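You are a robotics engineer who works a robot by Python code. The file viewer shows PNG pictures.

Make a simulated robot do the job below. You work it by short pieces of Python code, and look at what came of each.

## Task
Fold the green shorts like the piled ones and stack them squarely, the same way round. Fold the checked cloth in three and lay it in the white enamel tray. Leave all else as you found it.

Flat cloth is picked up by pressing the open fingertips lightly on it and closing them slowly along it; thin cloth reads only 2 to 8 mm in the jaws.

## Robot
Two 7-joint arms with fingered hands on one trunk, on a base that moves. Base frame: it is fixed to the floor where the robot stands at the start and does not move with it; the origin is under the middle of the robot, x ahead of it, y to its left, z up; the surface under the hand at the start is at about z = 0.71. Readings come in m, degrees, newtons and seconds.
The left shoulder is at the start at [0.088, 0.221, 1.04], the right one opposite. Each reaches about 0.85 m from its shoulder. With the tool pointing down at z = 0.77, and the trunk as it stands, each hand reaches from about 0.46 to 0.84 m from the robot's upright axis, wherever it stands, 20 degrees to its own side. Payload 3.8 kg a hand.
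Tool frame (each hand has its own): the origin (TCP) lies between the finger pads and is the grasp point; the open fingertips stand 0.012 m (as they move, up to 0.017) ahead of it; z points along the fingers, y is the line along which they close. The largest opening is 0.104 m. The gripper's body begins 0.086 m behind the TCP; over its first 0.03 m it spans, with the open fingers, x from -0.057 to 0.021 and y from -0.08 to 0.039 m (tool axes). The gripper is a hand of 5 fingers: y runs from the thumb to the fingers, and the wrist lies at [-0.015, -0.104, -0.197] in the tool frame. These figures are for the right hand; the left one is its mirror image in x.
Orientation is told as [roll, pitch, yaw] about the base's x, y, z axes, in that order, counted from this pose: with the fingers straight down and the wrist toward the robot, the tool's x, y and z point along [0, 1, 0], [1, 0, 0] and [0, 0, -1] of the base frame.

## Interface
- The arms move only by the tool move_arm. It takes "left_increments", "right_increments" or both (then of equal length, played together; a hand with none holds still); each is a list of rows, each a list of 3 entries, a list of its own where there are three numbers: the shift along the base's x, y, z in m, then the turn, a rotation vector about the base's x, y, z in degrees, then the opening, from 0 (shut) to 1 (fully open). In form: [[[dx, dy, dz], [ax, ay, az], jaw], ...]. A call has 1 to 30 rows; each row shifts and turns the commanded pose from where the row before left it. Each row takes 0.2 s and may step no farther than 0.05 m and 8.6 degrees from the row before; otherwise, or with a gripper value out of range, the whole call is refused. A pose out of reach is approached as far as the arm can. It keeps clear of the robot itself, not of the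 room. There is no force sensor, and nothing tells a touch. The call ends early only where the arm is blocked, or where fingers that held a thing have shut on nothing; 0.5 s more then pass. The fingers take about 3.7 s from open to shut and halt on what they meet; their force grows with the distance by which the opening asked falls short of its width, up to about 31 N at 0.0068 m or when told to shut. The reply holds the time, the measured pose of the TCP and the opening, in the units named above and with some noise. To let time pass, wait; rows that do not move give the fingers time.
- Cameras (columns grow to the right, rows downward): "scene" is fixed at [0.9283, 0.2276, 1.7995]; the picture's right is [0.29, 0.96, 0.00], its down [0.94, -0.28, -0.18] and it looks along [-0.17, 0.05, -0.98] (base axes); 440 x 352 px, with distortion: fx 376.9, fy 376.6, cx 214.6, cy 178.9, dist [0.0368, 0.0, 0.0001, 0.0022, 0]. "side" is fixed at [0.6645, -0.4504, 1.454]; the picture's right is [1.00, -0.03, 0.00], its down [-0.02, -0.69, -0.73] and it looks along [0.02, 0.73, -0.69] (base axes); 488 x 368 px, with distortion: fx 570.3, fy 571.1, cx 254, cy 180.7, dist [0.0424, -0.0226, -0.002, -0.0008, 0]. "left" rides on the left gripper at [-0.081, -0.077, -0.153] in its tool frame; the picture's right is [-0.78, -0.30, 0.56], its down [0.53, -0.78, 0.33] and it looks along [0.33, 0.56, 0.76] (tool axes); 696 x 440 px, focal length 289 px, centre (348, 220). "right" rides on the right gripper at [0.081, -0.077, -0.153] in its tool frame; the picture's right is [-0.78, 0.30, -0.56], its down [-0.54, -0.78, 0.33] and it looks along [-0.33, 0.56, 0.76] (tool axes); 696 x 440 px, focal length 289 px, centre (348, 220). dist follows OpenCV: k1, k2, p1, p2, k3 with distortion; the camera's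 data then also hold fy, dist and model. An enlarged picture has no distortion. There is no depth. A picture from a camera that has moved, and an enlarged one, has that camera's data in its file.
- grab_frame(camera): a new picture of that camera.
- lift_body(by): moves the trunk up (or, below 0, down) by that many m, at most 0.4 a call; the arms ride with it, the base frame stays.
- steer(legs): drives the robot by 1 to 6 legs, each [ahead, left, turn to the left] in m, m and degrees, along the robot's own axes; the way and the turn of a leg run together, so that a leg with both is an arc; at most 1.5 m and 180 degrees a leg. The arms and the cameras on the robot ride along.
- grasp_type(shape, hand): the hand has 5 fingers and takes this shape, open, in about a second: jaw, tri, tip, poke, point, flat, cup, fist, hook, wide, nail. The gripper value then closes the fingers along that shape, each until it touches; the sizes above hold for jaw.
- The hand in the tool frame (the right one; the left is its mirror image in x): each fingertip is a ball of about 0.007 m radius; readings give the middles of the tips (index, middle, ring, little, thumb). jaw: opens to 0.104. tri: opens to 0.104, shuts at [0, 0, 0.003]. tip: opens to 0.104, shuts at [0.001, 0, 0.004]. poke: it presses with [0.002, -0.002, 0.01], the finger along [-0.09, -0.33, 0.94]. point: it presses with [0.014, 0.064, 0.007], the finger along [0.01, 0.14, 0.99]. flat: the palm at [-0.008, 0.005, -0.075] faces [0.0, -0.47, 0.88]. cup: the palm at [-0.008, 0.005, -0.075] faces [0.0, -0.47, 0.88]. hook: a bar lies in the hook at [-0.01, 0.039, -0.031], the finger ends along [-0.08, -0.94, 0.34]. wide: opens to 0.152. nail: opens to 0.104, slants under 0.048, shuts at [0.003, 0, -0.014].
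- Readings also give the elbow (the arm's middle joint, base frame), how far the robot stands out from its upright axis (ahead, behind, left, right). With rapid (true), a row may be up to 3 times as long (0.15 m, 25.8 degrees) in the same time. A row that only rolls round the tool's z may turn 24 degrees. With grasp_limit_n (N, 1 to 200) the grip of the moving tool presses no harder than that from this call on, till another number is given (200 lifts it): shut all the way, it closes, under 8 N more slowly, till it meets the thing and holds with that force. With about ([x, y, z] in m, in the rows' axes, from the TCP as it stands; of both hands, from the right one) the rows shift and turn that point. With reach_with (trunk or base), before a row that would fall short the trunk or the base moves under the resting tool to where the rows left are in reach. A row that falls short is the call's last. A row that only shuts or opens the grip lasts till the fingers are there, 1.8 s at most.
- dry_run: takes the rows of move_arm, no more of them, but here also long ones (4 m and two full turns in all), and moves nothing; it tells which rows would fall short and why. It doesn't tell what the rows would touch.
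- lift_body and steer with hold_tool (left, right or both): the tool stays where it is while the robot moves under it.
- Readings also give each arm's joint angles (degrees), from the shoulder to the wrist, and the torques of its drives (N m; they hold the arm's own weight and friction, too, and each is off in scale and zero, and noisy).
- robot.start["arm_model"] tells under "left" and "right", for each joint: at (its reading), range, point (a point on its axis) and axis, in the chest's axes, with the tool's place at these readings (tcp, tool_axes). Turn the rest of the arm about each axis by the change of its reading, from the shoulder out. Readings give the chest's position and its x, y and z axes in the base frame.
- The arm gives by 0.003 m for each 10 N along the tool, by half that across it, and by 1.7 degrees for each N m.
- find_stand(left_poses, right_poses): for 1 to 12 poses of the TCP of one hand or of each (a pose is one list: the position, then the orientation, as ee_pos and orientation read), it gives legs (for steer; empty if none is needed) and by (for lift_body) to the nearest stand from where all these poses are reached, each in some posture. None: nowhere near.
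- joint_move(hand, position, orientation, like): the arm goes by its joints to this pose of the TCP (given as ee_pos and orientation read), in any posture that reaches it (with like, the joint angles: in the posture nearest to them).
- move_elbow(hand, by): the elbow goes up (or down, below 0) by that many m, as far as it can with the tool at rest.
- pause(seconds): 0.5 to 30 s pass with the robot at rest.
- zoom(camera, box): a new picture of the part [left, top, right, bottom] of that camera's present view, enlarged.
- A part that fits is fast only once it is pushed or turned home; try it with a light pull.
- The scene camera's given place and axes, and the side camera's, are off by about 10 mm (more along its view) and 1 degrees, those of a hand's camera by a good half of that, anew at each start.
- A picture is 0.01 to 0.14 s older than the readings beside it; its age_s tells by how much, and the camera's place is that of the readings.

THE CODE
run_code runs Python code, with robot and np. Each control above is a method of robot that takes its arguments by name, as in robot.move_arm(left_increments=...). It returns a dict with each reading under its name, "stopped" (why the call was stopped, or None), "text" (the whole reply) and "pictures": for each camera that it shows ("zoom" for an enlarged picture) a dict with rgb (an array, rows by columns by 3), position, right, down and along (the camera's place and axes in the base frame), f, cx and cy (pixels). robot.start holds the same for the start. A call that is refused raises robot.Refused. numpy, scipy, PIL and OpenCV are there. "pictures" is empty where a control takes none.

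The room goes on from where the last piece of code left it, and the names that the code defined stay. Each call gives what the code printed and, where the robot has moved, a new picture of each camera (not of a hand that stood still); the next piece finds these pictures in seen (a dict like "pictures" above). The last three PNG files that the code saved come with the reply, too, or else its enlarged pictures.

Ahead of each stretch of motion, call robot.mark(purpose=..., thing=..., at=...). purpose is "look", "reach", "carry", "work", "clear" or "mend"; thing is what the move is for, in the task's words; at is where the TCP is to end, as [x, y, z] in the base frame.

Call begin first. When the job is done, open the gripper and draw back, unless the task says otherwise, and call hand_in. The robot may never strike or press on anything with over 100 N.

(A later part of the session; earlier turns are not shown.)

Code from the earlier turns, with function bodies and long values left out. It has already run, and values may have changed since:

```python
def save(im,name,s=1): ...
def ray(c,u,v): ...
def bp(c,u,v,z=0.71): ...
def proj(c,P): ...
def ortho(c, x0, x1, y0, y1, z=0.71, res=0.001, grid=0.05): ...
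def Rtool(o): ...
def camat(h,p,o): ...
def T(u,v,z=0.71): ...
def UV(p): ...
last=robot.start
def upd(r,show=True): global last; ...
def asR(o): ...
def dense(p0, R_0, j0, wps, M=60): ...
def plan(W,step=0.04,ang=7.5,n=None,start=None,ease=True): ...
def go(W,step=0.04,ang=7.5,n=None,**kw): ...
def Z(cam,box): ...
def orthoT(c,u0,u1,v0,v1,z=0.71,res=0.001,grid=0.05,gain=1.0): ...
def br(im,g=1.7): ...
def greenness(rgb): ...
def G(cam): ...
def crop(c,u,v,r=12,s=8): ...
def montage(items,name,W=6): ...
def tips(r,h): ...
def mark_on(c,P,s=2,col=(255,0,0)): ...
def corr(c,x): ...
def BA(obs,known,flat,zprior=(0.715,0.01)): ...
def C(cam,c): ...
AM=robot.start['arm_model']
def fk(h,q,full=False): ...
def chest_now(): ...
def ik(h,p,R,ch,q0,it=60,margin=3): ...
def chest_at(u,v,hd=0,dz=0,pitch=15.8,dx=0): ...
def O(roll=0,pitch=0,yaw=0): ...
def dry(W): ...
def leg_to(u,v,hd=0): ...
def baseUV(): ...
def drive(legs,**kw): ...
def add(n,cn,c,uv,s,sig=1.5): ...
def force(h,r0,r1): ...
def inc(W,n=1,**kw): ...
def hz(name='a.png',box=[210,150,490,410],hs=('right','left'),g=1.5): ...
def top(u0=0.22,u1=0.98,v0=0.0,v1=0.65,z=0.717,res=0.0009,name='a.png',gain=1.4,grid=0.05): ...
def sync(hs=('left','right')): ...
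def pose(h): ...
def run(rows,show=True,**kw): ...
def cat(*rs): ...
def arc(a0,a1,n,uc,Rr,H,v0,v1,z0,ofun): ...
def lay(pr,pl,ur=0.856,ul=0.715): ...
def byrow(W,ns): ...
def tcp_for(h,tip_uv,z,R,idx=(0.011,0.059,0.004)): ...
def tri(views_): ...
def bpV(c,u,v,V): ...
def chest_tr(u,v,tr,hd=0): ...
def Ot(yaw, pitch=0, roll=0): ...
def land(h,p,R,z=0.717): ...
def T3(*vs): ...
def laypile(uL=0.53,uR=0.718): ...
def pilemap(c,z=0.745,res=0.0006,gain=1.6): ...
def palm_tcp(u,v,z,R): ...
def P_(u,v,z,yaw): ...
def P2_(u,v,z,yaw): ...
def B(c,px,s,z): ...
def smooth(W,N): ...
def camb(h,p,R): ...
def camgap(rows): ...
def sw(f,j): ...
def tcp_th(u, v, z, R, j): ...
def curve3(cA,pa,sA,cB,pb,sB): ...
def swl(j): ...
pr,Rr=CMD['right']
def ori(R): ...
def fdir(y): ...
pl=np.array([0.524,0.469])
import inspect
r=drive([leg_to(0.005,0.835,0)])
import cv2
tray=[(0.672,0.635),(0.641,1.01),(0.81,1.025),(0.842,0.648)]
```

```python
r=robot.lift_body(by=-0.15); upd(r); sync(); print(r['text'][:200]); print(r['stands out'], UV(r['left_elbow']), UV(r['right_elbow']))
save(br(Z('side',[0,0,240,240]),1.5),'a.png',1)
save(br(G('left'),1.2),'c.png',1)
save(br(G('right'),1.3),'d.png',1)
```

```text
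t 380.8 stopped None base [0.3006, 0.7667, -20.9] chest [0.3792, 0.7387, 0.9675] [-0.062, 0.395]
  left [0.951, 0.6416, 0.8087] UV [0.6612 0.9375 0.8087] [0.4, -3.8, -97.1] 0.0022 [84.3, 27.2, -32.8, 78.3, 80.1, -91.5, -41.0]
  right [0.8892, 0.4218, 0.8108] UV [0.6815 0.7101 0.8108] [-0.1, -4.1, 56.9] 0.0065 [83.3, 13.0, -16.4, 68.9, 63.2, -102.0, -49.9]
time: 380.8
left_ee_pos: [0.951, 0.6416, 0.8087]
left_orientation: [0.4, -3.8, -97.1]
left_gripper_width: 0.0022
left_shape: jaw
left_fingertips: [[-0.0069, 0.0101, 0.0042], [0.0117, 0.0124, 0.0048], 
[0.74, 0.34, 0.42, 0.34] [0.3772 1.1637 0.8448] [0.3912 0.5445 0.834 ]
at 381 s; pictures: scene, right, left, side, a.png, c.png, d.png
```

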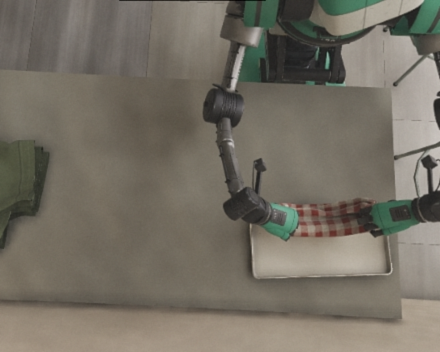

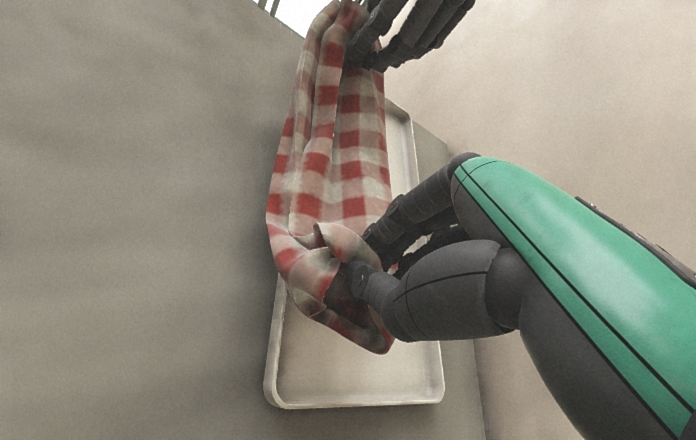

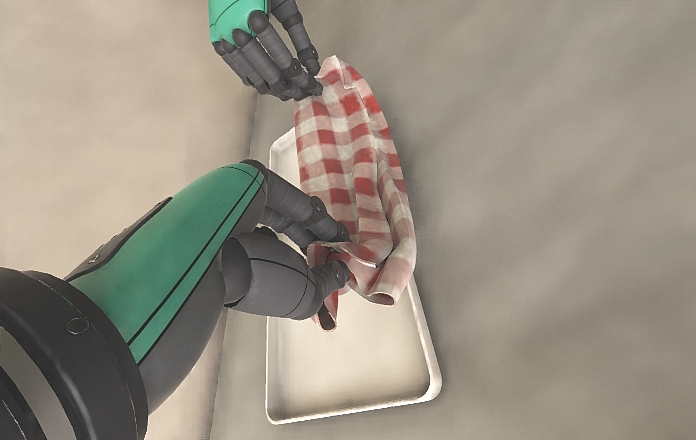

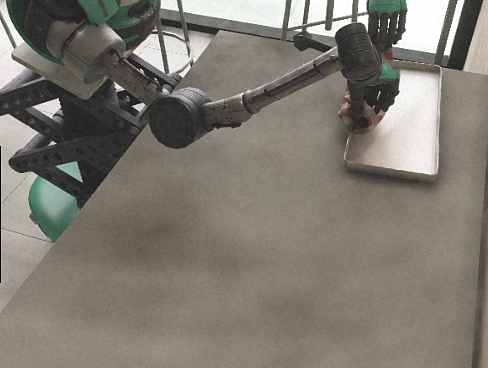

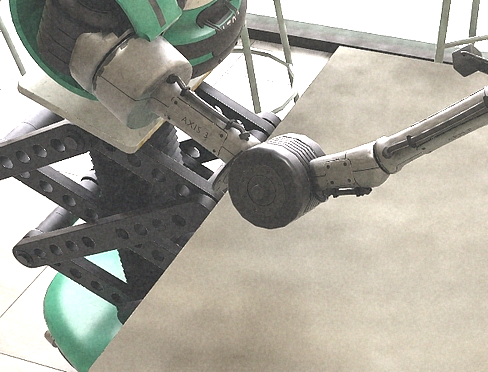

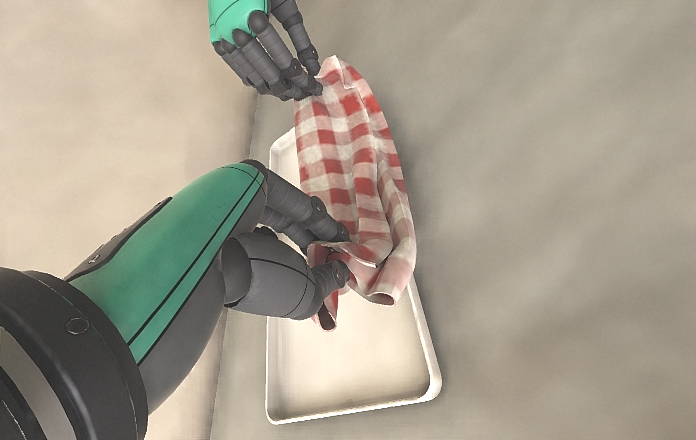

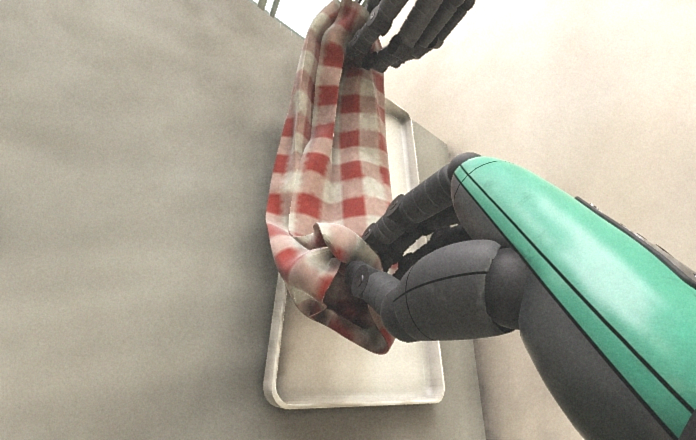

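```python
W={'left':[(T(0.716,0.944,0.803),Ot(-76,-4),0),(T(0.732,0.947,0.778),Ot(-76,-4),0),(T(0.732,0.947,0.752),Ot(-76,-4),0)],
   'right':[(T(0.735,0.717,0.806),Ot(78,-4),0),(T(0.750,0.720,0.782),Ot(78,-4),0),(T(0.750,0.720,0.757),Ot(78,-4),0)]}
rows=smooth(W,11); d=robot.dry_run(**rows)['text']; print(d[:200])
if 'every row' in d:
    r=run(rows); print(UV(r['left_elbow']), UV(r['right_elbow']))
    zz=top(0.58,0.92,0.56,1.08,z=0.725,res=0.0006,name='a.png',gain=1.2)
    save(br(Z('left',[230,30,500,420]),1.1),'c.png',1)
    save(br(Z('right',[190,0,470,420]),1.4),'d.png',1)
```

```text
every row is in reach
left fingertips at the last pose, as now bent (base frame): [[1.013, 0.616, 0.745], [1.032, 0.61, 0.744], [1.048, 0.618, 0.748], [1.064, 0.616, 0.76], [1.023, 0.625, 0.748]]
righ
t 383.6 stopped None base [0.3007, 0.7666, -20.9] chest [0.3803, 0.7381, 0.9679] [-0.062, 0.395]
  left [1.022, 0.6243, 0.7486] UV [0.7337 0.9465 0.7486] [0.0, -4.1, -96.6] 0.0022 [90.6, 18.2, -35.3, 49.4, 77.0, -85.6, -58.6]
  right [0.9579, 0.4068, 0.7533] UV [0.751  0.7204 0.7533] [0.1, -4.0, 57.0] 0.0065 [97.1, 7.6, -26.5, 32.0, 66.7, -87.4, -67.4]
[0.4016 1.1196 0.8668] [0.4151 0.577  0.898 ]
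at 384 s; pictures: scene, right, left, side, a.png, c.png, d.png
```

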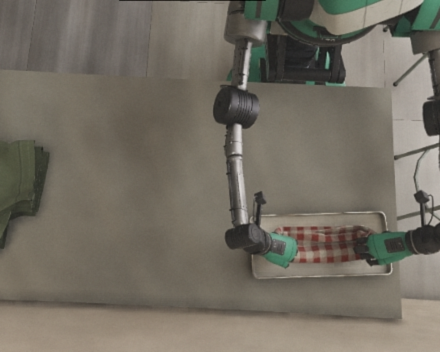

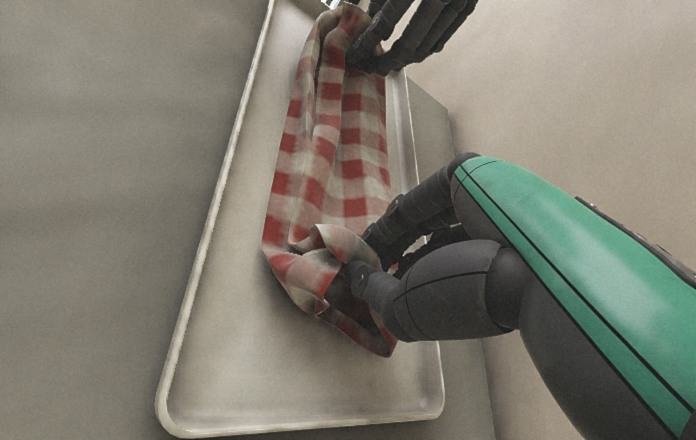

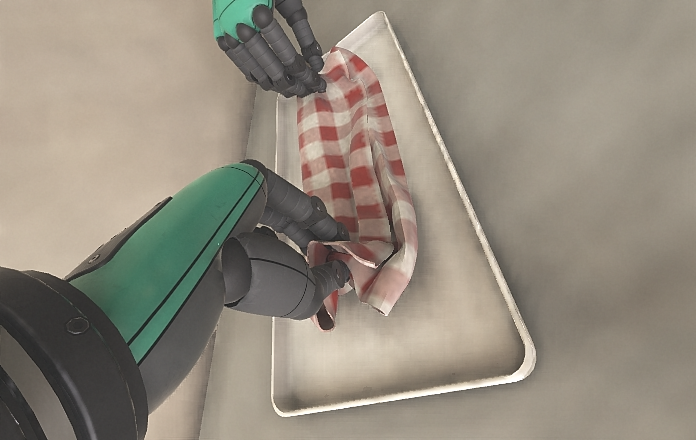

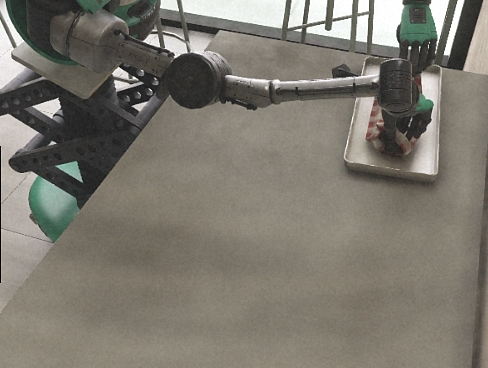

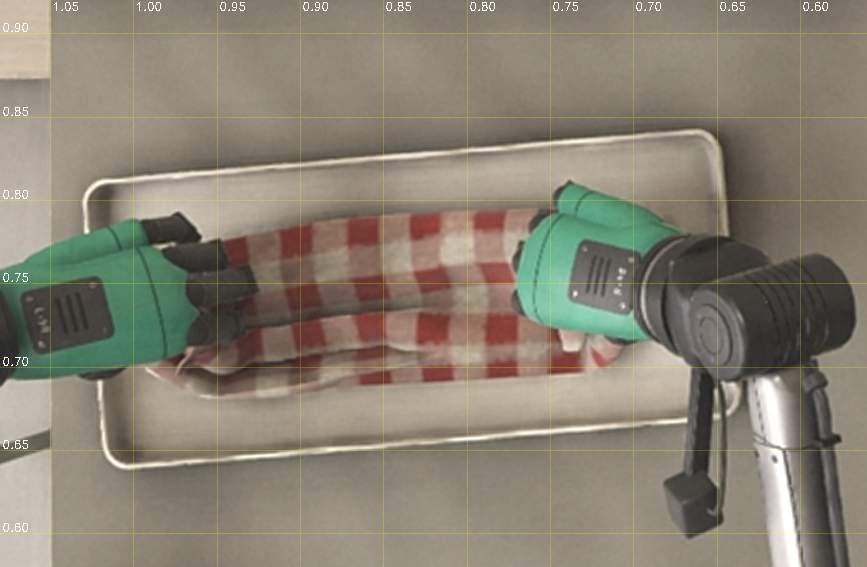

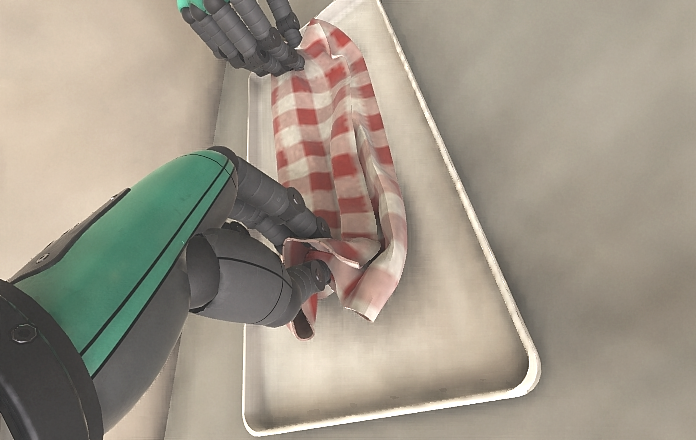

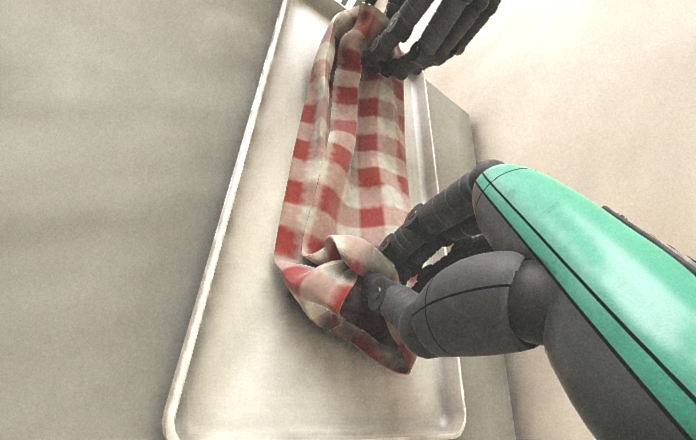

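```python
r0=last
W={'left':[(T(0.732,0.947,0.729),Ot(-76,-4),0)],'right':[(T(0.750,0.720,0.733),Ot(78,-4),0)]}
rows=smooth(W,5); r=run(rows)
for h in('left','right'): print(h,force(h,r0,r)[0].round(1), tips(r,h)[:,2].round(4))
zz=top(0.58,0.92,0.56,1.08,z=0.725,res=0.0006,name='a.png',gain=1.2)
save(br(Z('left',[250,170,470,370]),1.1),'c.png',1)
save(br(Z('right',[230,170,470,380]),1.5),'d.png',1)
```

```text
t 384.9 stopped None base [0.3007, 0.7666, -20.9] chest [0.38, 0.7382, 0.968] [-0.062, 0.395]
  left [1.0218, 0.6243, 0.7263] UV [0.7335 0.9465 0.7263] [0.1, -4.2, -96.6] 0.0022 [88.6, 18.0, -35.3, 48.9, 76.6, -83.8, -60.3]
  right [0.9585, 0.4064, 0.7299] UV [0.7517 0.7203 0.7299] [0.1, -4.1, 57.0] 0.0065 [95.7, 7.2, -26.4, 30.3, 66.4, -85.5, -69.6]
left [-0.  -0.1  2. ] [0.7228 0.7224 0.7269 0.7382 0.7264]
right [-0.7 -0.6  1.2] [0.7272 0.7293 0.7302 0.7421 0.7306]
at 385 s; pictures: scene, right, left, side, a.png, c.png, d.png
```

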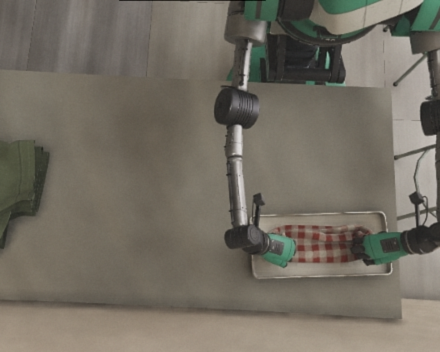

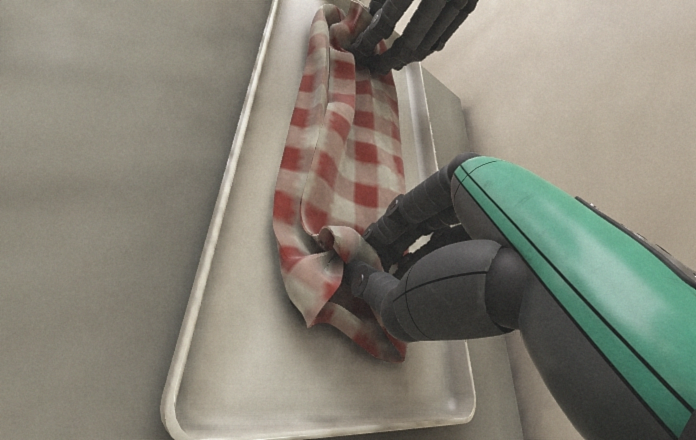

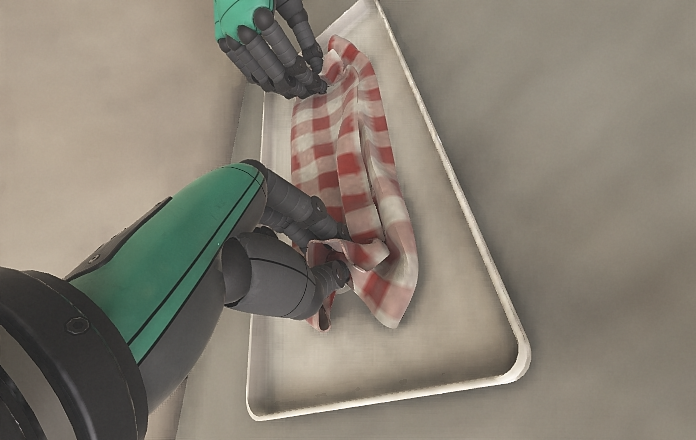

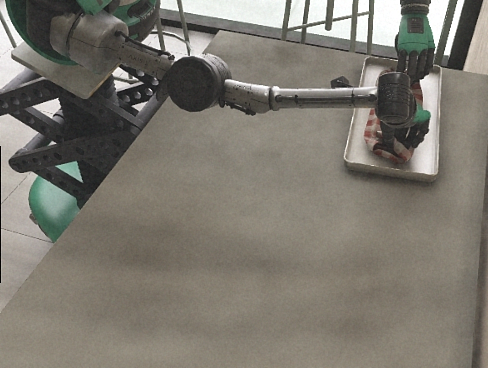

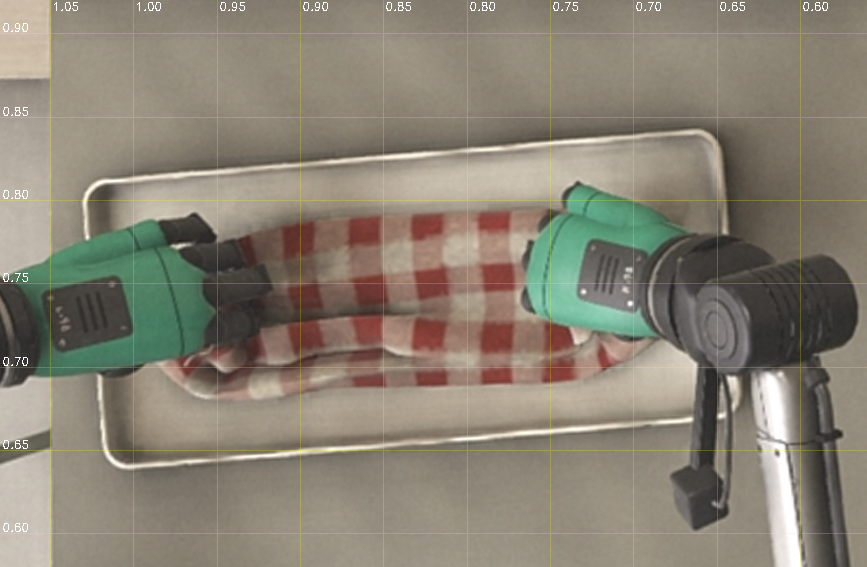

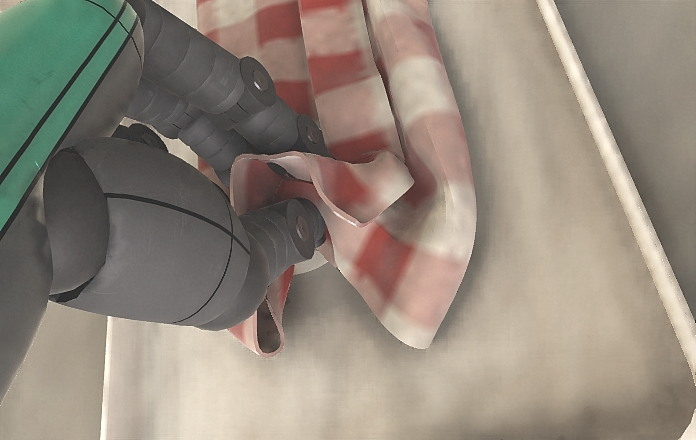

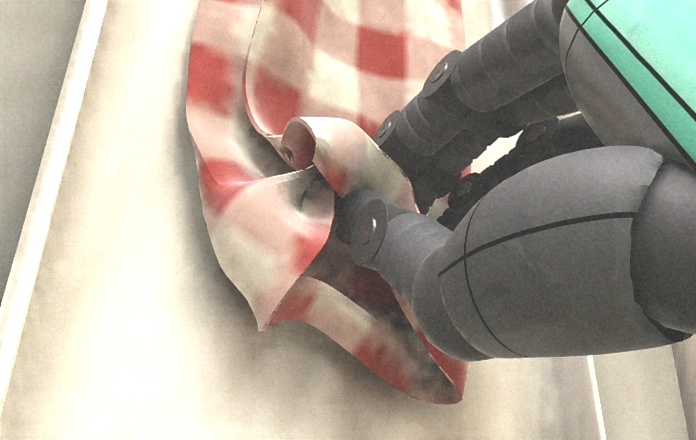

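```python
def tool_bp(h,c,px,xpl):
    p=np.array(last[h+'_ee_pos']);R=Rtool(last[h+'_orientation'])
    d=np.array(c['along'])+(px[0]-c['cx'])/c['f']*np.array(c['right'])+(px[1]-c['cy'])/c['f']*np.array(c['down'])
    o=R.T@(np.array(c['position'])-p); d=R.T@d; t=(xpl-o[0])/d[0]; return (o+t*d).round(4)
cl=C('left',G('left')); cr=C('right',G('right'))
print('left joint',tool_bp('left',cl,(342,273),-0.008))
for px in[(345,285),(330,298),(322,312),(305,319),(270,318),(230,307)]: print(px,tool_bp('left',cl,px,0.0))
print('right joint',tool_bp('right',cr,(360,276),0.008))
for px in[(355,294),(380,320),(395,338),(430,340),(480,338),(510,330)]: print(px,tool_bp('right',cr,px,0.0))
# rim points
for px in[(250,415),(300,413),(400,398),(500,381),(527,365)]: print('L rim',B(cl,px,1,0.738))
for px in[(165,420),(185,439),(300,433),(400,426),(470,418)]: print('R rim',B(cr,px,1,0.738))
print('cloth L',[B(cl,px,1,0.716) for px in[(393,328),(326,331),(365,310)]])
print('cloth R',[B(cr,px,1,0.718) for px in[(309,328),(402,362),(350,337)]])
for h in('left','right'): print(h,[UV(t).round(4) for t in tips(last,h)], last[h+'_fingertips'])
```

```text
left joint [-0.008  -0.0092 -0.0179]
(345, 285) [ 0.     -0.0104 -0.0043]
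(330, 298) [-0.    -0.022 -0.025]
(322, 312) [ 0.     -0.0311 -0.0356]
(305, 319) [ 0.     -0.0358 -0.0499]
(270, 318) [ 0.     -0.037  -0.0711]
(230, 307) [ 0.     -0.0344 -0.0893]
right joint [ 0.008  -0.0049 -0.0138]
(355, 294) [ 0.     -0.0096 -0.0006]
(380, 320) [-0.     -0.0268 -0.0293]
(395, 338) [ 0.     -0.0353 -0.0421]
(430, 340) [ 0.     -0.0363 -0.0611]
(480, 338) [ 0.     -0.0359 -0.081 ]
(510, 330) [ 0.     -0.0338 -0.0905]
L rim [0.7988 1.0229 0.738 ]
L rim [0.7585 1.0224 0.738 ]
L rim [0.6987 1.0177 0.738 ]
L rim [0.6559 1.0136 0.738 ]
L rim [0.6451 1.0091 0.738 ]
R rim [0.6734 0.6496 0.738 ]
R rim [0.6811 0.6448 0.738 ]
R rim [0.7224 0.647  0.738 ]
R rim [0.7759 0.6506 0.738 ]
R rim [0.8311 0.6559 0.738 ]
cloth L [array([0.7085, 0.9841, 0.716 ]), array([0.7575, 0.9788, 0.716 ]), array([0.7262, 0.9708, 0.716 ])]
cloth R [array([0.7297, 0.69  , 0.718 ]), array([0.7971, 0.6817, 0.718 ]), array([0.7565, 0.6898, 0.718 ])]
left [array([0.7294, 0.9347, 0.7228]), array([0.748 , 0.937 , 0.7224]), array([0.7601, 0.9493, 0.7269]), array([0.7766, 0.9531, 0.7382]), array([0.7353, 0.9478, 0.7264])] [[-0.0069, 0.0101, 0.0042], [0.0117, 0.0124, 0.0048], [0.0265, 0.0038, -0.0003], [0.0434, 0.005, -0.0115], [0.0021, -0.0008, -0.0002]]
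right [array([0.7537, 0.7343, 0.7272]), array([0.7632, 0.7261, 0.7293]), array([0.7798, 0.7212, 0.7302]), array([0.7944, 0.7167, 0.7421]), array([0.7488, 0.7213, 0.7306])] [[0.001, 0.0139, 0.0037], [-0.01, 0.008, 0.0012], [-0.0273, 0.0068, 0.0001], [-0.0425, 0.0064, -0.0118], [0.0031, 0.0004, -0.0007]]
at 385 s; pictures: none, as the robot has not moved
```

```python
r0=last
pl=T(0.732,0.947,0.7325)-0.0195*fdir(-76); pr=T(0.750,0.720,0.7365)-0.0195*fdir(78)
print(fdir(-76),UV(pl),UV(pr))
robot.mark(purpose='clear',thing='checked cloth',at=pl.tolist())
W={'left':[(pl,Ot(-76,-1.5),0.4)],'right':[(pr,Ot(78,-1.5),0.4)]}
rows=plan(W,n=9,ease=False); d=robot.dry_run(**rows)['text']; print(d[:100])
if 'every row' in d:
    r=run(rows)
    for h in('left','right'): print(h,force(h,r0,r)[0].round(1), [UV(t).round(4) for t in tips(r,h)])
    zz=top(0.58,0.92,0.56,1.08,z=0.725,res=0.0006,name='a.png',gain=1.2)
    save(br(Z('left',[230,130,490,380]),1.1),'c.png',1)
    save(br(Z('right',[210,130,470,380]),1.5),'d.png',1)
```

```text
Traceback (most recent call last):
  File "code192", line 2, in <module>
    pl=T(0.732,0.947,0.7325)-0.0195*fdir(-76); pr=T(0.750,0.720,0.7365)-0.0195*fdir(78)
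       ~~~~~~~~~~~~~~~~~~~~~^~~~~~~~~~~~~~~~~
ValueError: operands could not be broadcast together with shapes (3,) (2,)
at 385 s; pictures: none, as the robot has not moved
```

```python
r0=last
def fd3(y): return T(np.cos(np.radians(y)),np.sin(np.radians(y)),0)
pl=T(0.732,0.947,0.7325)-0.0195*fd3(-76); pr=T(0.750,0.720,0.7365)-0.0195*fd3(78)
print(UV(pl),UV(pr), Ot(-76)[:,1], fd3(-76))
robot.mark(purpose='clear',thing='checked cloth',at=pl.tolist())
W={'left':[(pl,Ot(-76,-1.5),0.4)],'right':[(pr,Ot(78,-1.5),0.4)]}
rows=plan(W,n=9,ease=False); d=robot.dry_run(**rows)['text']; print(d[:100])
if 'every row' in d and np.allclose(Ot(-76)[:,1],fd3(-76),atol=1e-3):
    r=run(rows)
    for h in('left','right'): print(h,force(h,r0,r)[0].round(1), [UV(t).round(4) for t in tips(r,h)])
    zz=top(0.58,0.92,0.56,1.08,z=0.725,res=0.0006,name='a.png',gain=1.2)
    save(br(Z('left',[230,130,490,380]),1.1),'c.png',1)
    save(br(Z('right',[210,130,470,380]),1.5),'d.png',1)
```

```text
[0.7273 0.9659 0.7325] [0.7459 0.7009 0.7365] [-0.1184 -0.993   0.    ] [-0.1184 -0.993   0.    ]
every row is in reach
left fingertips at the last pose, as now bent (base frame): [[1.016, 0.636, 0.
t 387.2 stopped None base [0.3007, 0.7666, -20.9] chest [0.3803, 0.7382, 0.9679] [-0.062, 0.395]
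  left [1.0242, 0.6443, 0.7286] UV [0.7287 0.966  0.7286] [0.0, -1.8, -96.6] 0.0393 [88.8, 19.9, -35.6, 50.4, 76.0, -86.1, -59.8]
  right [0.9477, 0.391, 0.7331] UV [0.7471 0.7021 0.7331] [0.0, -1.7, 57.3] 0.0395 [95.0, 9.2, -27.0, 33.6, 65.5, -87.9, -68.5]
left [ 0.4  0.2 -1.9] [array([0.7301, 0.9378, 0.7256]), array([0.7462, 0.9422, 0.7251]), array([0.761 , 0.9451, 0.7297]), array([0.7767, 0.9478, 0.7418]), array([0.7216, 0.9928, 0.7248])]
right [ 0.4  0.8 -0.8] [array([0.7467, 0.7308, 0.7286]), array([0.7633, 0.7273, 0.7297]), array([0.7799, 0.7229, 0.7337]), array([0.7954, 0.7223, 0.746 ]), array([0.7408, 0.6743, 0.7294])]
at 387 s; pictures: scene, right, left, side, a.png, c.png, d.png
```

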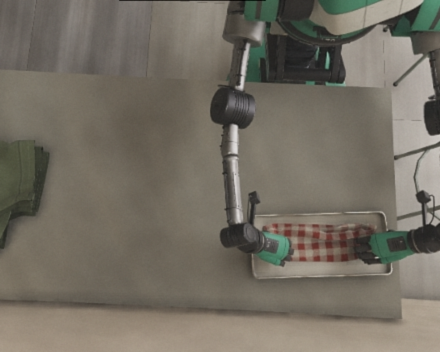

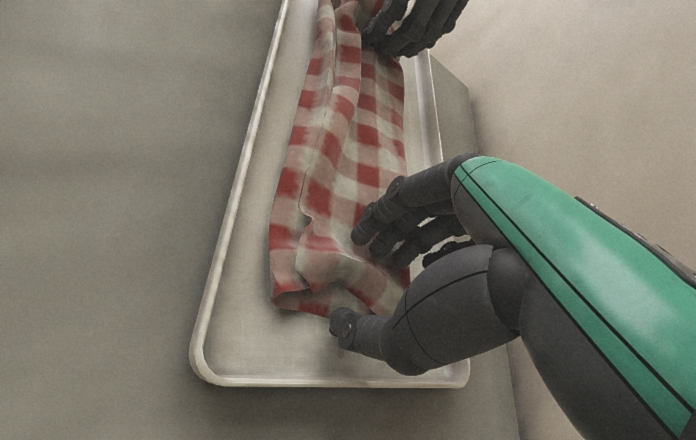

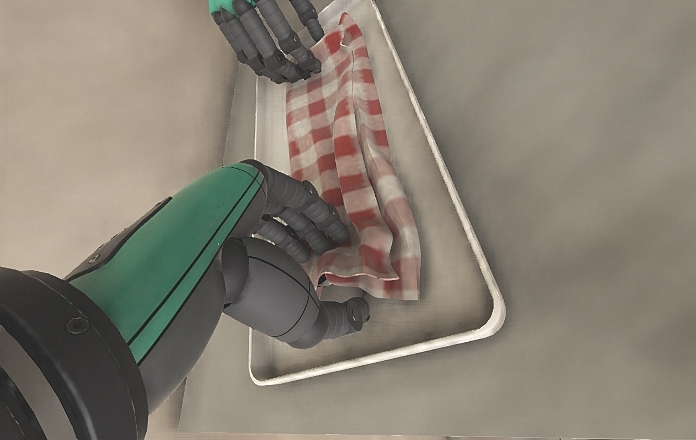

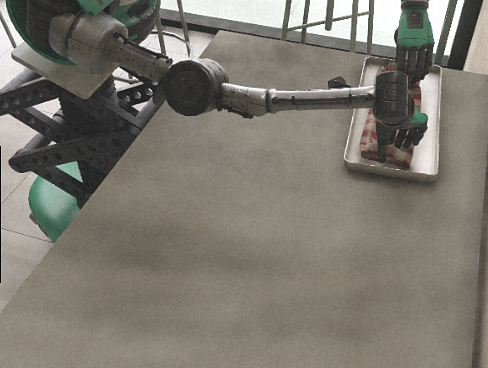

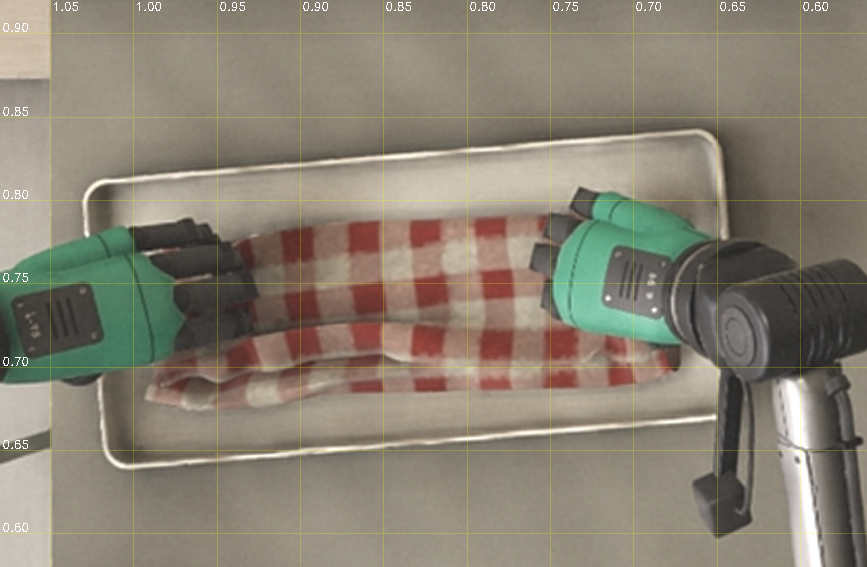

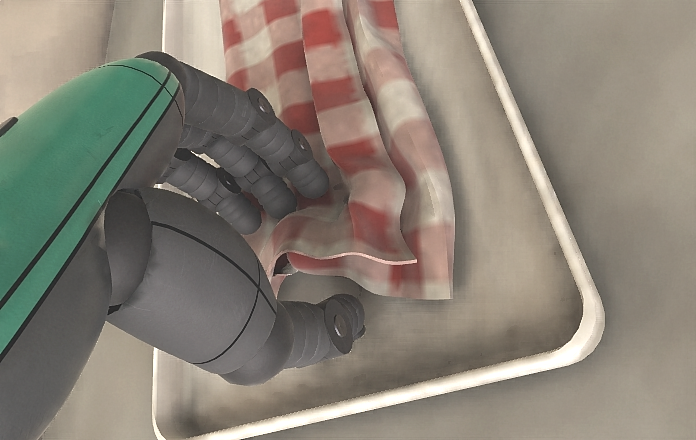

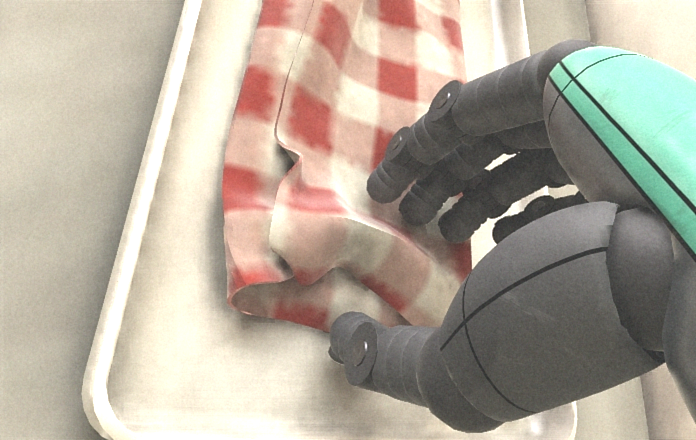

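```python
robot.mark(purpose='clear',thing='checked cloth',at=T(0.722,0.985,0.785).tolist())
W={'left':[(T(0.7273,0.966,0.755),Ot(-76,-1.5),0.4),(T(0.722,0.985,0.785),Ot(-76,-1.5),0.45)],'right':[(T(0.7459,0.701,0.759),Ot(78,-1.5),0.4),(T(0.738,0.685,0.789),Ot(78,-1.5),0.45)]}
rows=smooth(W,7); d=robot.dry_run(**rows)['text']; print(d[:100])
if 'every row' in d:
    r=run(rows)
    zz=top(0.58,0.92,0.56,1.08,z=0.72,res=0.0006,name='a.png',gain=1.2)
    save(br(Z('left',[230,30,500,380]),1.1),'c.png',1)
    save(br(Z('right',[190,0,470,380]),1.5),'d.png',1)
```

```text
every row is in reach
left fingertips at the last pose, as now bent (base frame): [[1.017, 0.637, 0.
t 389.0 stopped None base [0.3007, 0.7666, -20.9] chest [0.3803, 0.7383, 0.9679] [-0.062, 0.395]
  left [1.0262, 0.664, 0.7808] UV [0.7235 0.9851 0.7808] [0.0, -1.8, -96.6] 0.0455 [92.4, 22.1, -33.8, 52.6, 76.9, -91.6, -57.3]
  right [0.9341, 0.3787, 0.7856] UV [0.7387 0.6857 0.7856] [0.0, -1.7, 57.2] 0.046 [96.7, 12.1, -25.5, 40.1, 66.1, -94.0, -64.0]
at 389 s; pictures: scene, right, left, side, a.png, c.png, d.png
```

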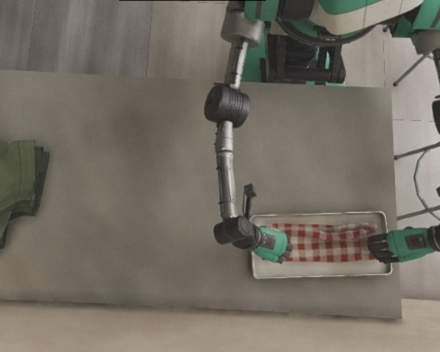

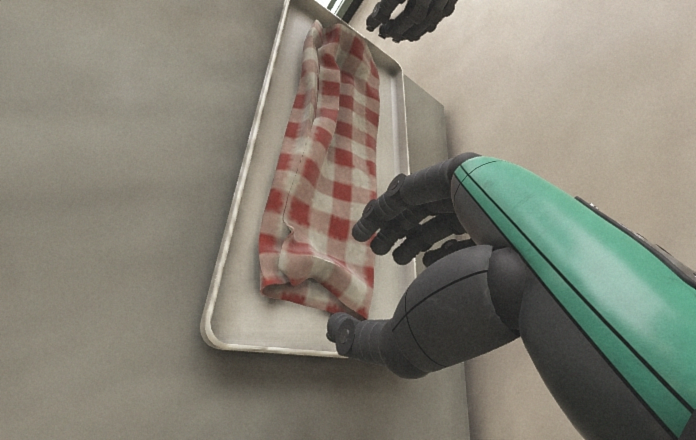

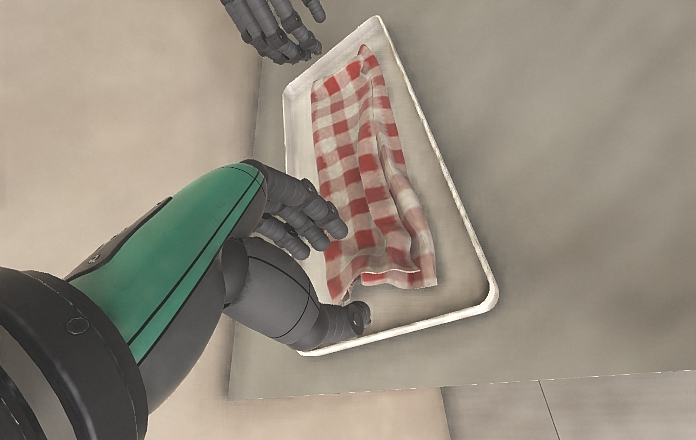

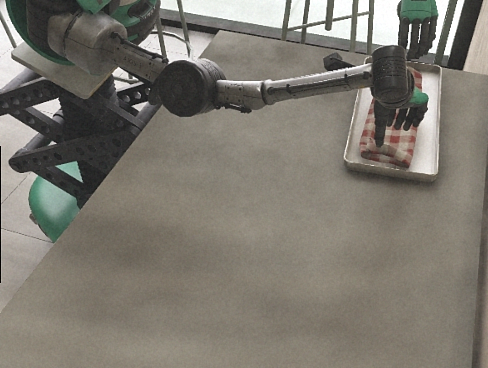

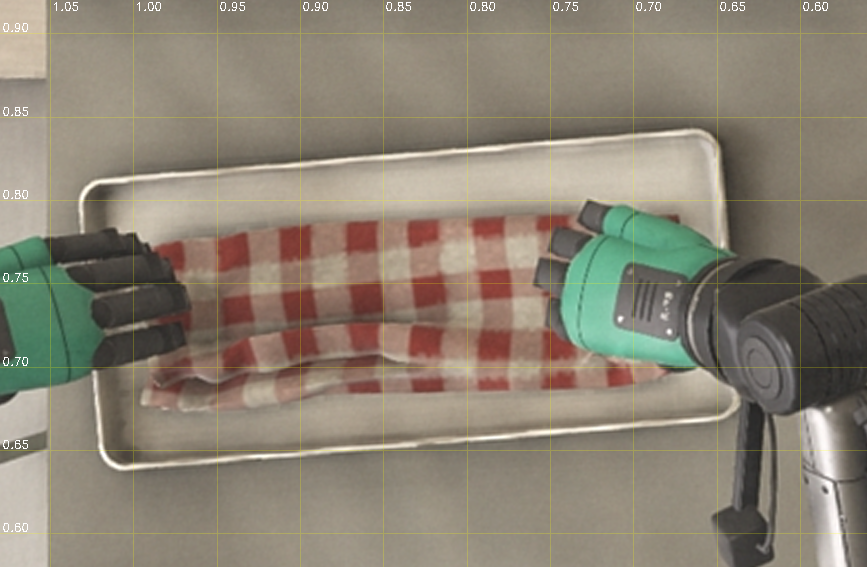

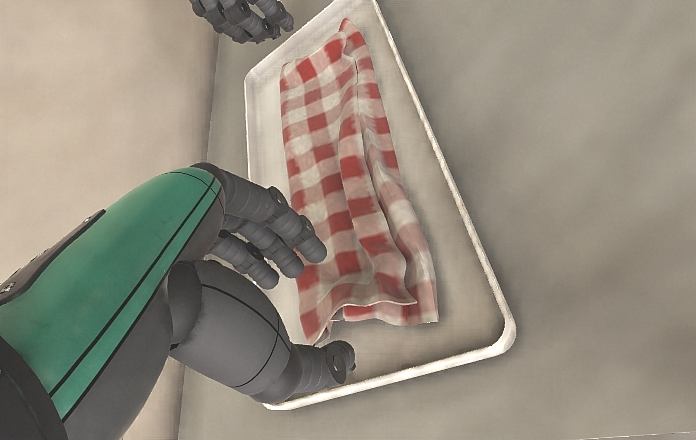

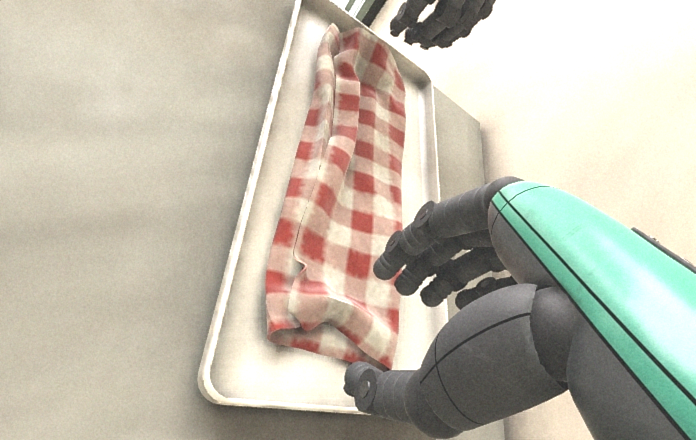

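```python
zl=C('left',Z('left',[300,200,460,320])); zr=C('right',Z('right',[240,200,400,330])); zs=C('side',Z('side',[340,110,450,190]))
save(br(zl,1.15),'a.png',1); save(br(zr,1.6),'b.png',1); save(br(zs,1.3),'c.png',2)
```

```text
at 389 s; pictures: a.png, b.png, c.png
```

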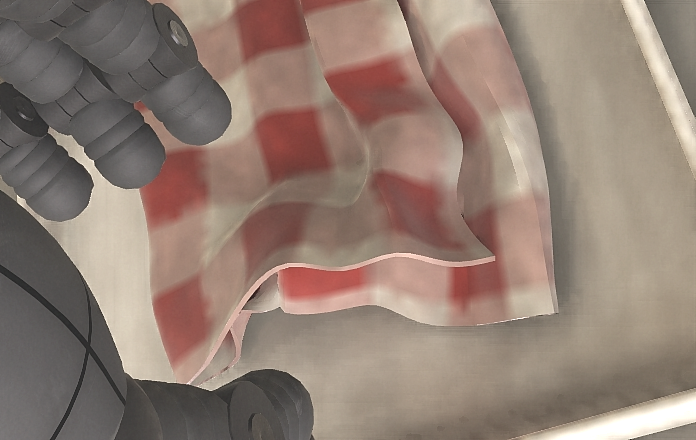

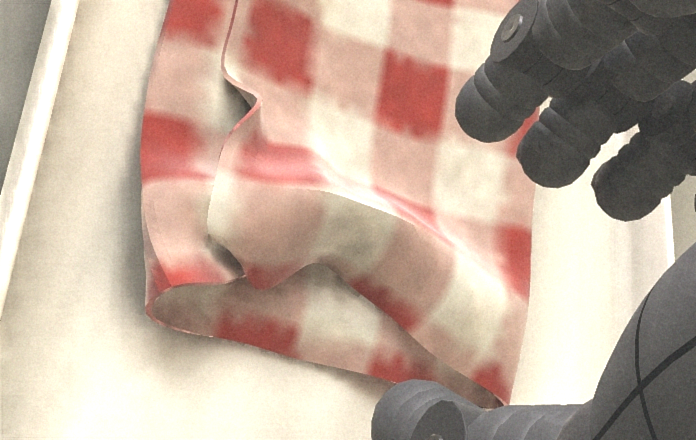

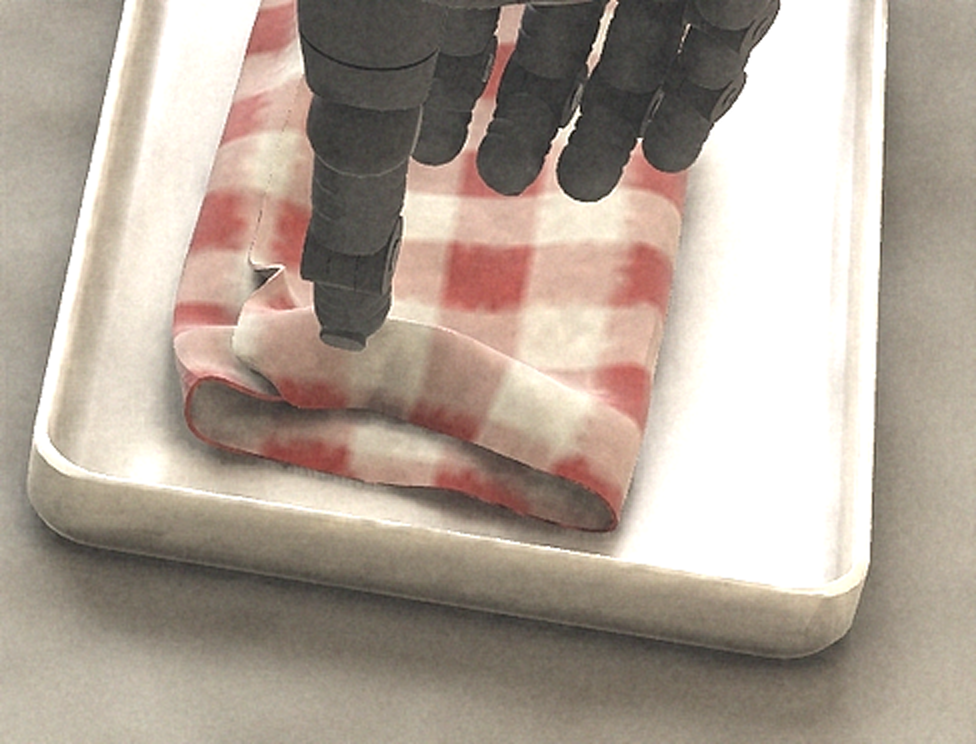

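```python
zl2=C('left',Z('left',[290,30,430,150])); zr2=C('right',Z('right',[270,10,410,130]))
save(br(zl2,1.15),'a.png',1); save(br(zr2,1.6),'b.png',1)
zsc=C('scene',Z('scene',[270,205,400,285])); save(br(zsc,1.3),'c.png',2)
```

```text
at 389 s; pictures: a.png, b.png, c.png
```

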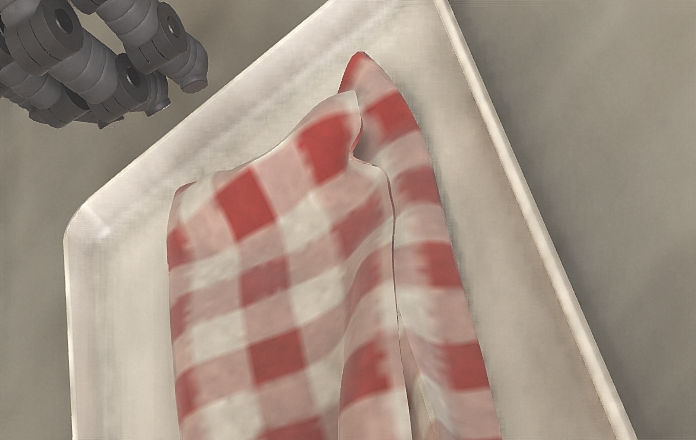

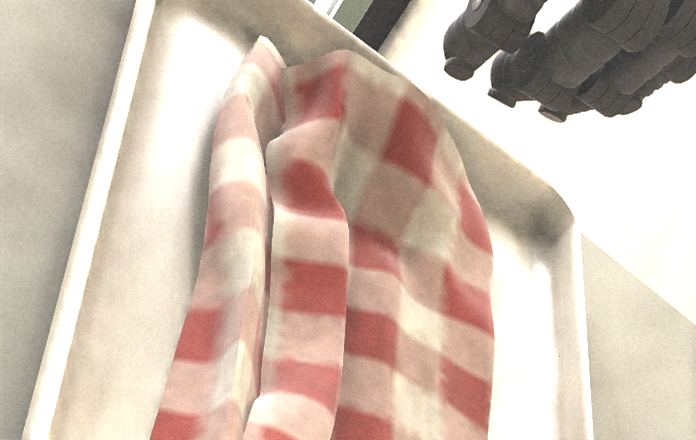

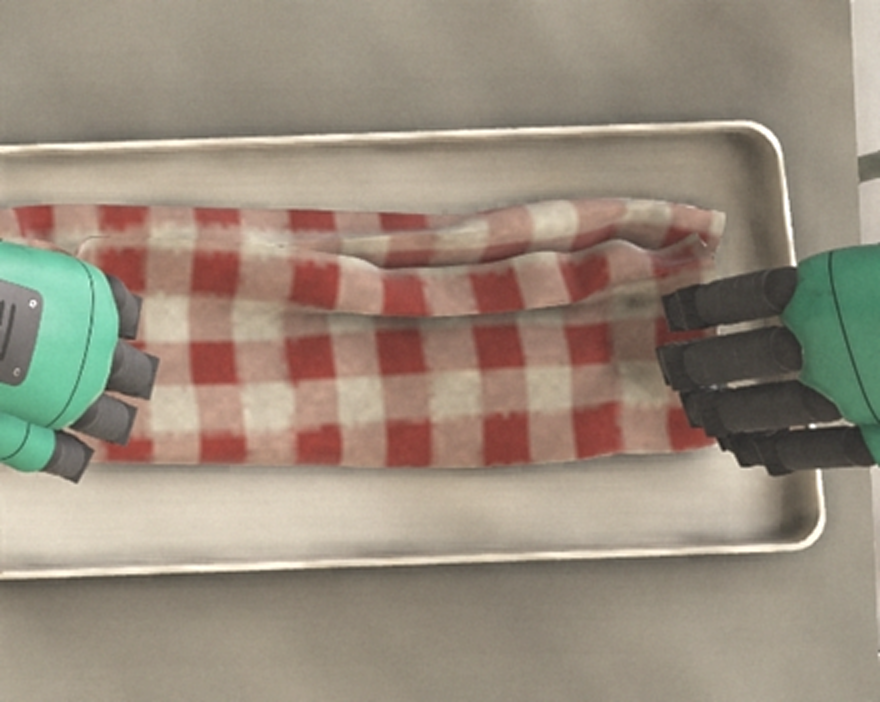

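```python
print('R crest',T3((zr,(388,208),1),(zs,(434,328),2)))
print('R crest2',T3((zr,(445,240),1),(zs,(510,366),2)))
print('R kink',T3((zr,(258,100),1),(zs,(284,268),2)),T3((zr,(258,100),1),(zl2,(352,155),1)))
print('R far corner',T3((zr,(502,405),1),(zs,(616,525),2)))
print('R near corner',T3((zr,(147,312),1),(zs,(186,415),2)))
print('R bottom edge',T3((zr,(298,358),1),(zs,(350,478),2)))
print('L flap corner',T3((zl,(494,260),1),(zr2,(283,68),1)),T3((zl,(494,260),1),(zsc,(706,238),2)))
print('L near corner',T3((zl,(556,313),1),(zr2,(262,37),1)),T3((zl,(556,313),1),(zsc,(724,212),2)))
print('L arch',T3((zl,(300,264),1),(zr2,(405,80),1)))
print('L edge bulge',T3((zl,(463,145),1),(zr2,(268,143),1)))
```

```text
R crest (array([0.7451, 0.7117, 0.7327]), [array([-10.5,   4.5]), array([ 4.9, -3.5])])
R crest2 (array([0.763 , 0.7095, 0.7293]), [array([-12.6,   6.1]), array([ 6.1, -4.8])])
R kink (array([0.7103, 0.7289, 0.7267]), [array([-12.6,   3.8]), array([ 5.9, -3.2])]) (array([0.7115, 0.7288, 0.7309]), [array([-0.6, -0.1]), array([-0.4,  0.2])])
R far corner (array([0.7922, 0.6778, 0.7182]), [array([-11.5,   5.6]), array([ 6. , -4.4])])
R near corner (array([0.6993, 0.6784, 0.721 ]), [array([-14.7,   2.9]), array([ 6.3, -1.8])])
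R bottom edge (array([0.7365, 0.6776, 0.7151]), [array([-15.2,   5. ]), array([ 7.3, -3.5])])
L flap corner (array([0.6896, 0.9823, 0.7339]), [array([-4. ,  0.8]), array([-2.3, -1. ])]) (array([0.6893, 0.9822, 0.7331]), [array([-1. ,  0.9]), array([-0.2, -0.3])])
L near corner (array([0.6809, 0.9945, 0.7313]), [array([-5.5,  1.1]), array([-3.1, -1.4])]) (array([0.6793, 0.993 , 0.7281]), [array([ 6.2, -5.1]), array([1. , 1.6])])
L arch (array([0.7216, 0.98  , 0.7554]), [array([-4.7,  0.7]), array([-2.9, -0.6])])
L edge bulge (array([0.6931, 0.9538, 0.7276]), [array([-2.8,  0.7]), array([-1.9, -0.8])])
at 389 s; pictures: none, as the robot has not moved
```

```python
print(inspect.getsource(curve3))
def ray(c,px):
    d=np.array(c['along'])+(px[0]-c['cx'])/c['f']*np.array(c['right'])+(px[1]-c['cy'])/c['f']*np.array(c['down']); return np.array(c['position']),d
def match(c1,pts,c2,poly):
    poly=np.array(poly,float); dense_=np.vstack([np.linspace(a,b,30) for a,b in zip(poly[:-1],poly[1:])])
    for px in pts:
        o,d=ray(c1,px); ts=np.linspace(0.1,0.45,700); P=o+ts[:,None]*d; uv=proj(c2,P)
        D=np.linalg.norm(uv[:,None]-dense_[None],axis=2).min(1); i=D.argmin(); print(px,UV(P[i]).round(4),D[i].round(1))
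match(zl,[(188,383),(215,350),(240,310),(262,278),(285,265),(345,268),(400,254),(450,263),(494,260)],zr2,[(493,255),(485,215),(468,180),(455,145),(438,112),(410,82),(375,68),(345,50),(318,60),(283,68)])
print('flap edge')
match(zl,[(463,215),(463,145),(430,80),(403,10)],zr2,[(283,68),(284,130),(268,143),(272,200),(268,270),(262,340),(260,400)])
print([B(zl,p,1,0.716) for p in[(175,380),(150,270),(143,190),(556,313),(440,325),(380,305),(280,310)]])
```

```text
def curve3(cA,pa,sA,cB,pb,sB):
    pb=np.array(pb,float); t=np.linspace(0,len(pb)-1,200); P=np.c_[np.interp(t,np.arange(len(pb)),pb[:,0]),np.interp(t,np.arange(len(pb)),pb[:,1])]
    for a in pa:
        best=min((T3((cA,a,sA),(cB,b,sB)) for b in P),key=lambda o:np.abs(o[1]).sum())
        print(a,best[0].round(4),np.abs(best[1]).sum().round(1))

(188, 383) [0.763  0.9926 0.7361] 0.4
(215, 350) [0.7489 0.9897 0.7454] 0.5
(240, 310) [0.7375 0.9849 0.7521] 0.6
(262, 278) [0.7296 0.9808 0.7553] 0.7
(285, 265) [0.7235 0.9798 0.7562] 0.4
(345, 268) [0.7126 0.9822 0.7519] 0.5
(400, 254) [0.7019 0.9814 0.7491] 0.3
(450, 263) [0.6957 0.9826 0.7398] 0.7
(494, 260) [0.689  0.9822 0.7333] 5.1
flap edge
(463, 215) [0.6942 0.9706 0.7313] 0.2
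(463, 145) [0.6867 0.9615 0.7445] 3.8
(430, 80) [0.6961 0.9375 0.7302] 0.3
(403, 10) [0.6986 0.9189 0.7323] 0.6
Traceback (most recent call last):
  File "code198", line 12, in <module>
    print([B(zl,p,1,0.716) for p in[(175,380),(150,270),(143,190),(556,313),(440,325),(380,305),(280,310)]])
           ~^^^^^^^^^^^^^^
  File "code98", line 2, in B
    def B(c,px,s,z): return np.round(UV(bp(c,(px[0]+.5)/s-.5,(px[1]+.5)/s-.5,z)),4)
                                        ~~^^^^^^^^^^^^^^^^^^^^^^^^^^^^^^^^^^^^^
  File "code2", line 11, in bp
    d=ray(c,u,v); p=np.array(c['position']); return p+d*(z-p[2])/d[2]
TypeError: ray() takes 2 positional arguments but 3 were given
at 389 s; pictures: none, as the robot has not moved
```

```python
def ray(c,u,v):
    x=(u-c['cx'])/c['f']; y=(v-c['cy'])/c.get('fy',c['f'])
    if 'dist' in c:
        K=np.array([[c['f'],0,c['cx']],[0,c.get('fy',c['f']),c['cy']],[0,0,1.]])
        x,y=cv2.undistortPoints(np.array([[[u,v]]],float),K,np.array(c['dist'],float))[0,0]
    d=np.array(c['along'])+x*np.array(c['right'])+y*np.array(c['down']); return d/np.linalg.norm(d)
print([B(zl,p,1,0.716) for p in[(175,380),(150,270),(143,190),(556,313),(440,325),(380,305),(280,310)]])
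print('check',T3((zl,(494,260),1),(zsc,(706,238),2)))
# check the left/right camera pairing on the tray's left corners
cl=C('left',G('left')); cr=C('right',G('right'))
zl3=C('left',Z('left',[280,220,520,372])); zr3=C('right',Z('right',[270,0,430,101]))
save(br(zl3,1.1),'a.png',1); save(br(zr3,1.5),'b.png',1)
```

```text
[array([0.7813, 0.9856, 0.716 ]), array([0.7876, 0.9555, 0.716 ]), array([0.7889, 0.9322, 0.716 ]), array([0.6841, 0.9906, 0.716 ]), array([0.7095, 0.9875, 0.716 ]), array([0.7229, 0.98  , 0.716 ]), array([0.7491, 0.9752, 0.716 ])]
check (array([0.6893, 0.9822, 0.7331]), [array([-1. ,  0.9]), array([-0.2, -0.3])])
at 389 s; pictures: a.png, b.png
```

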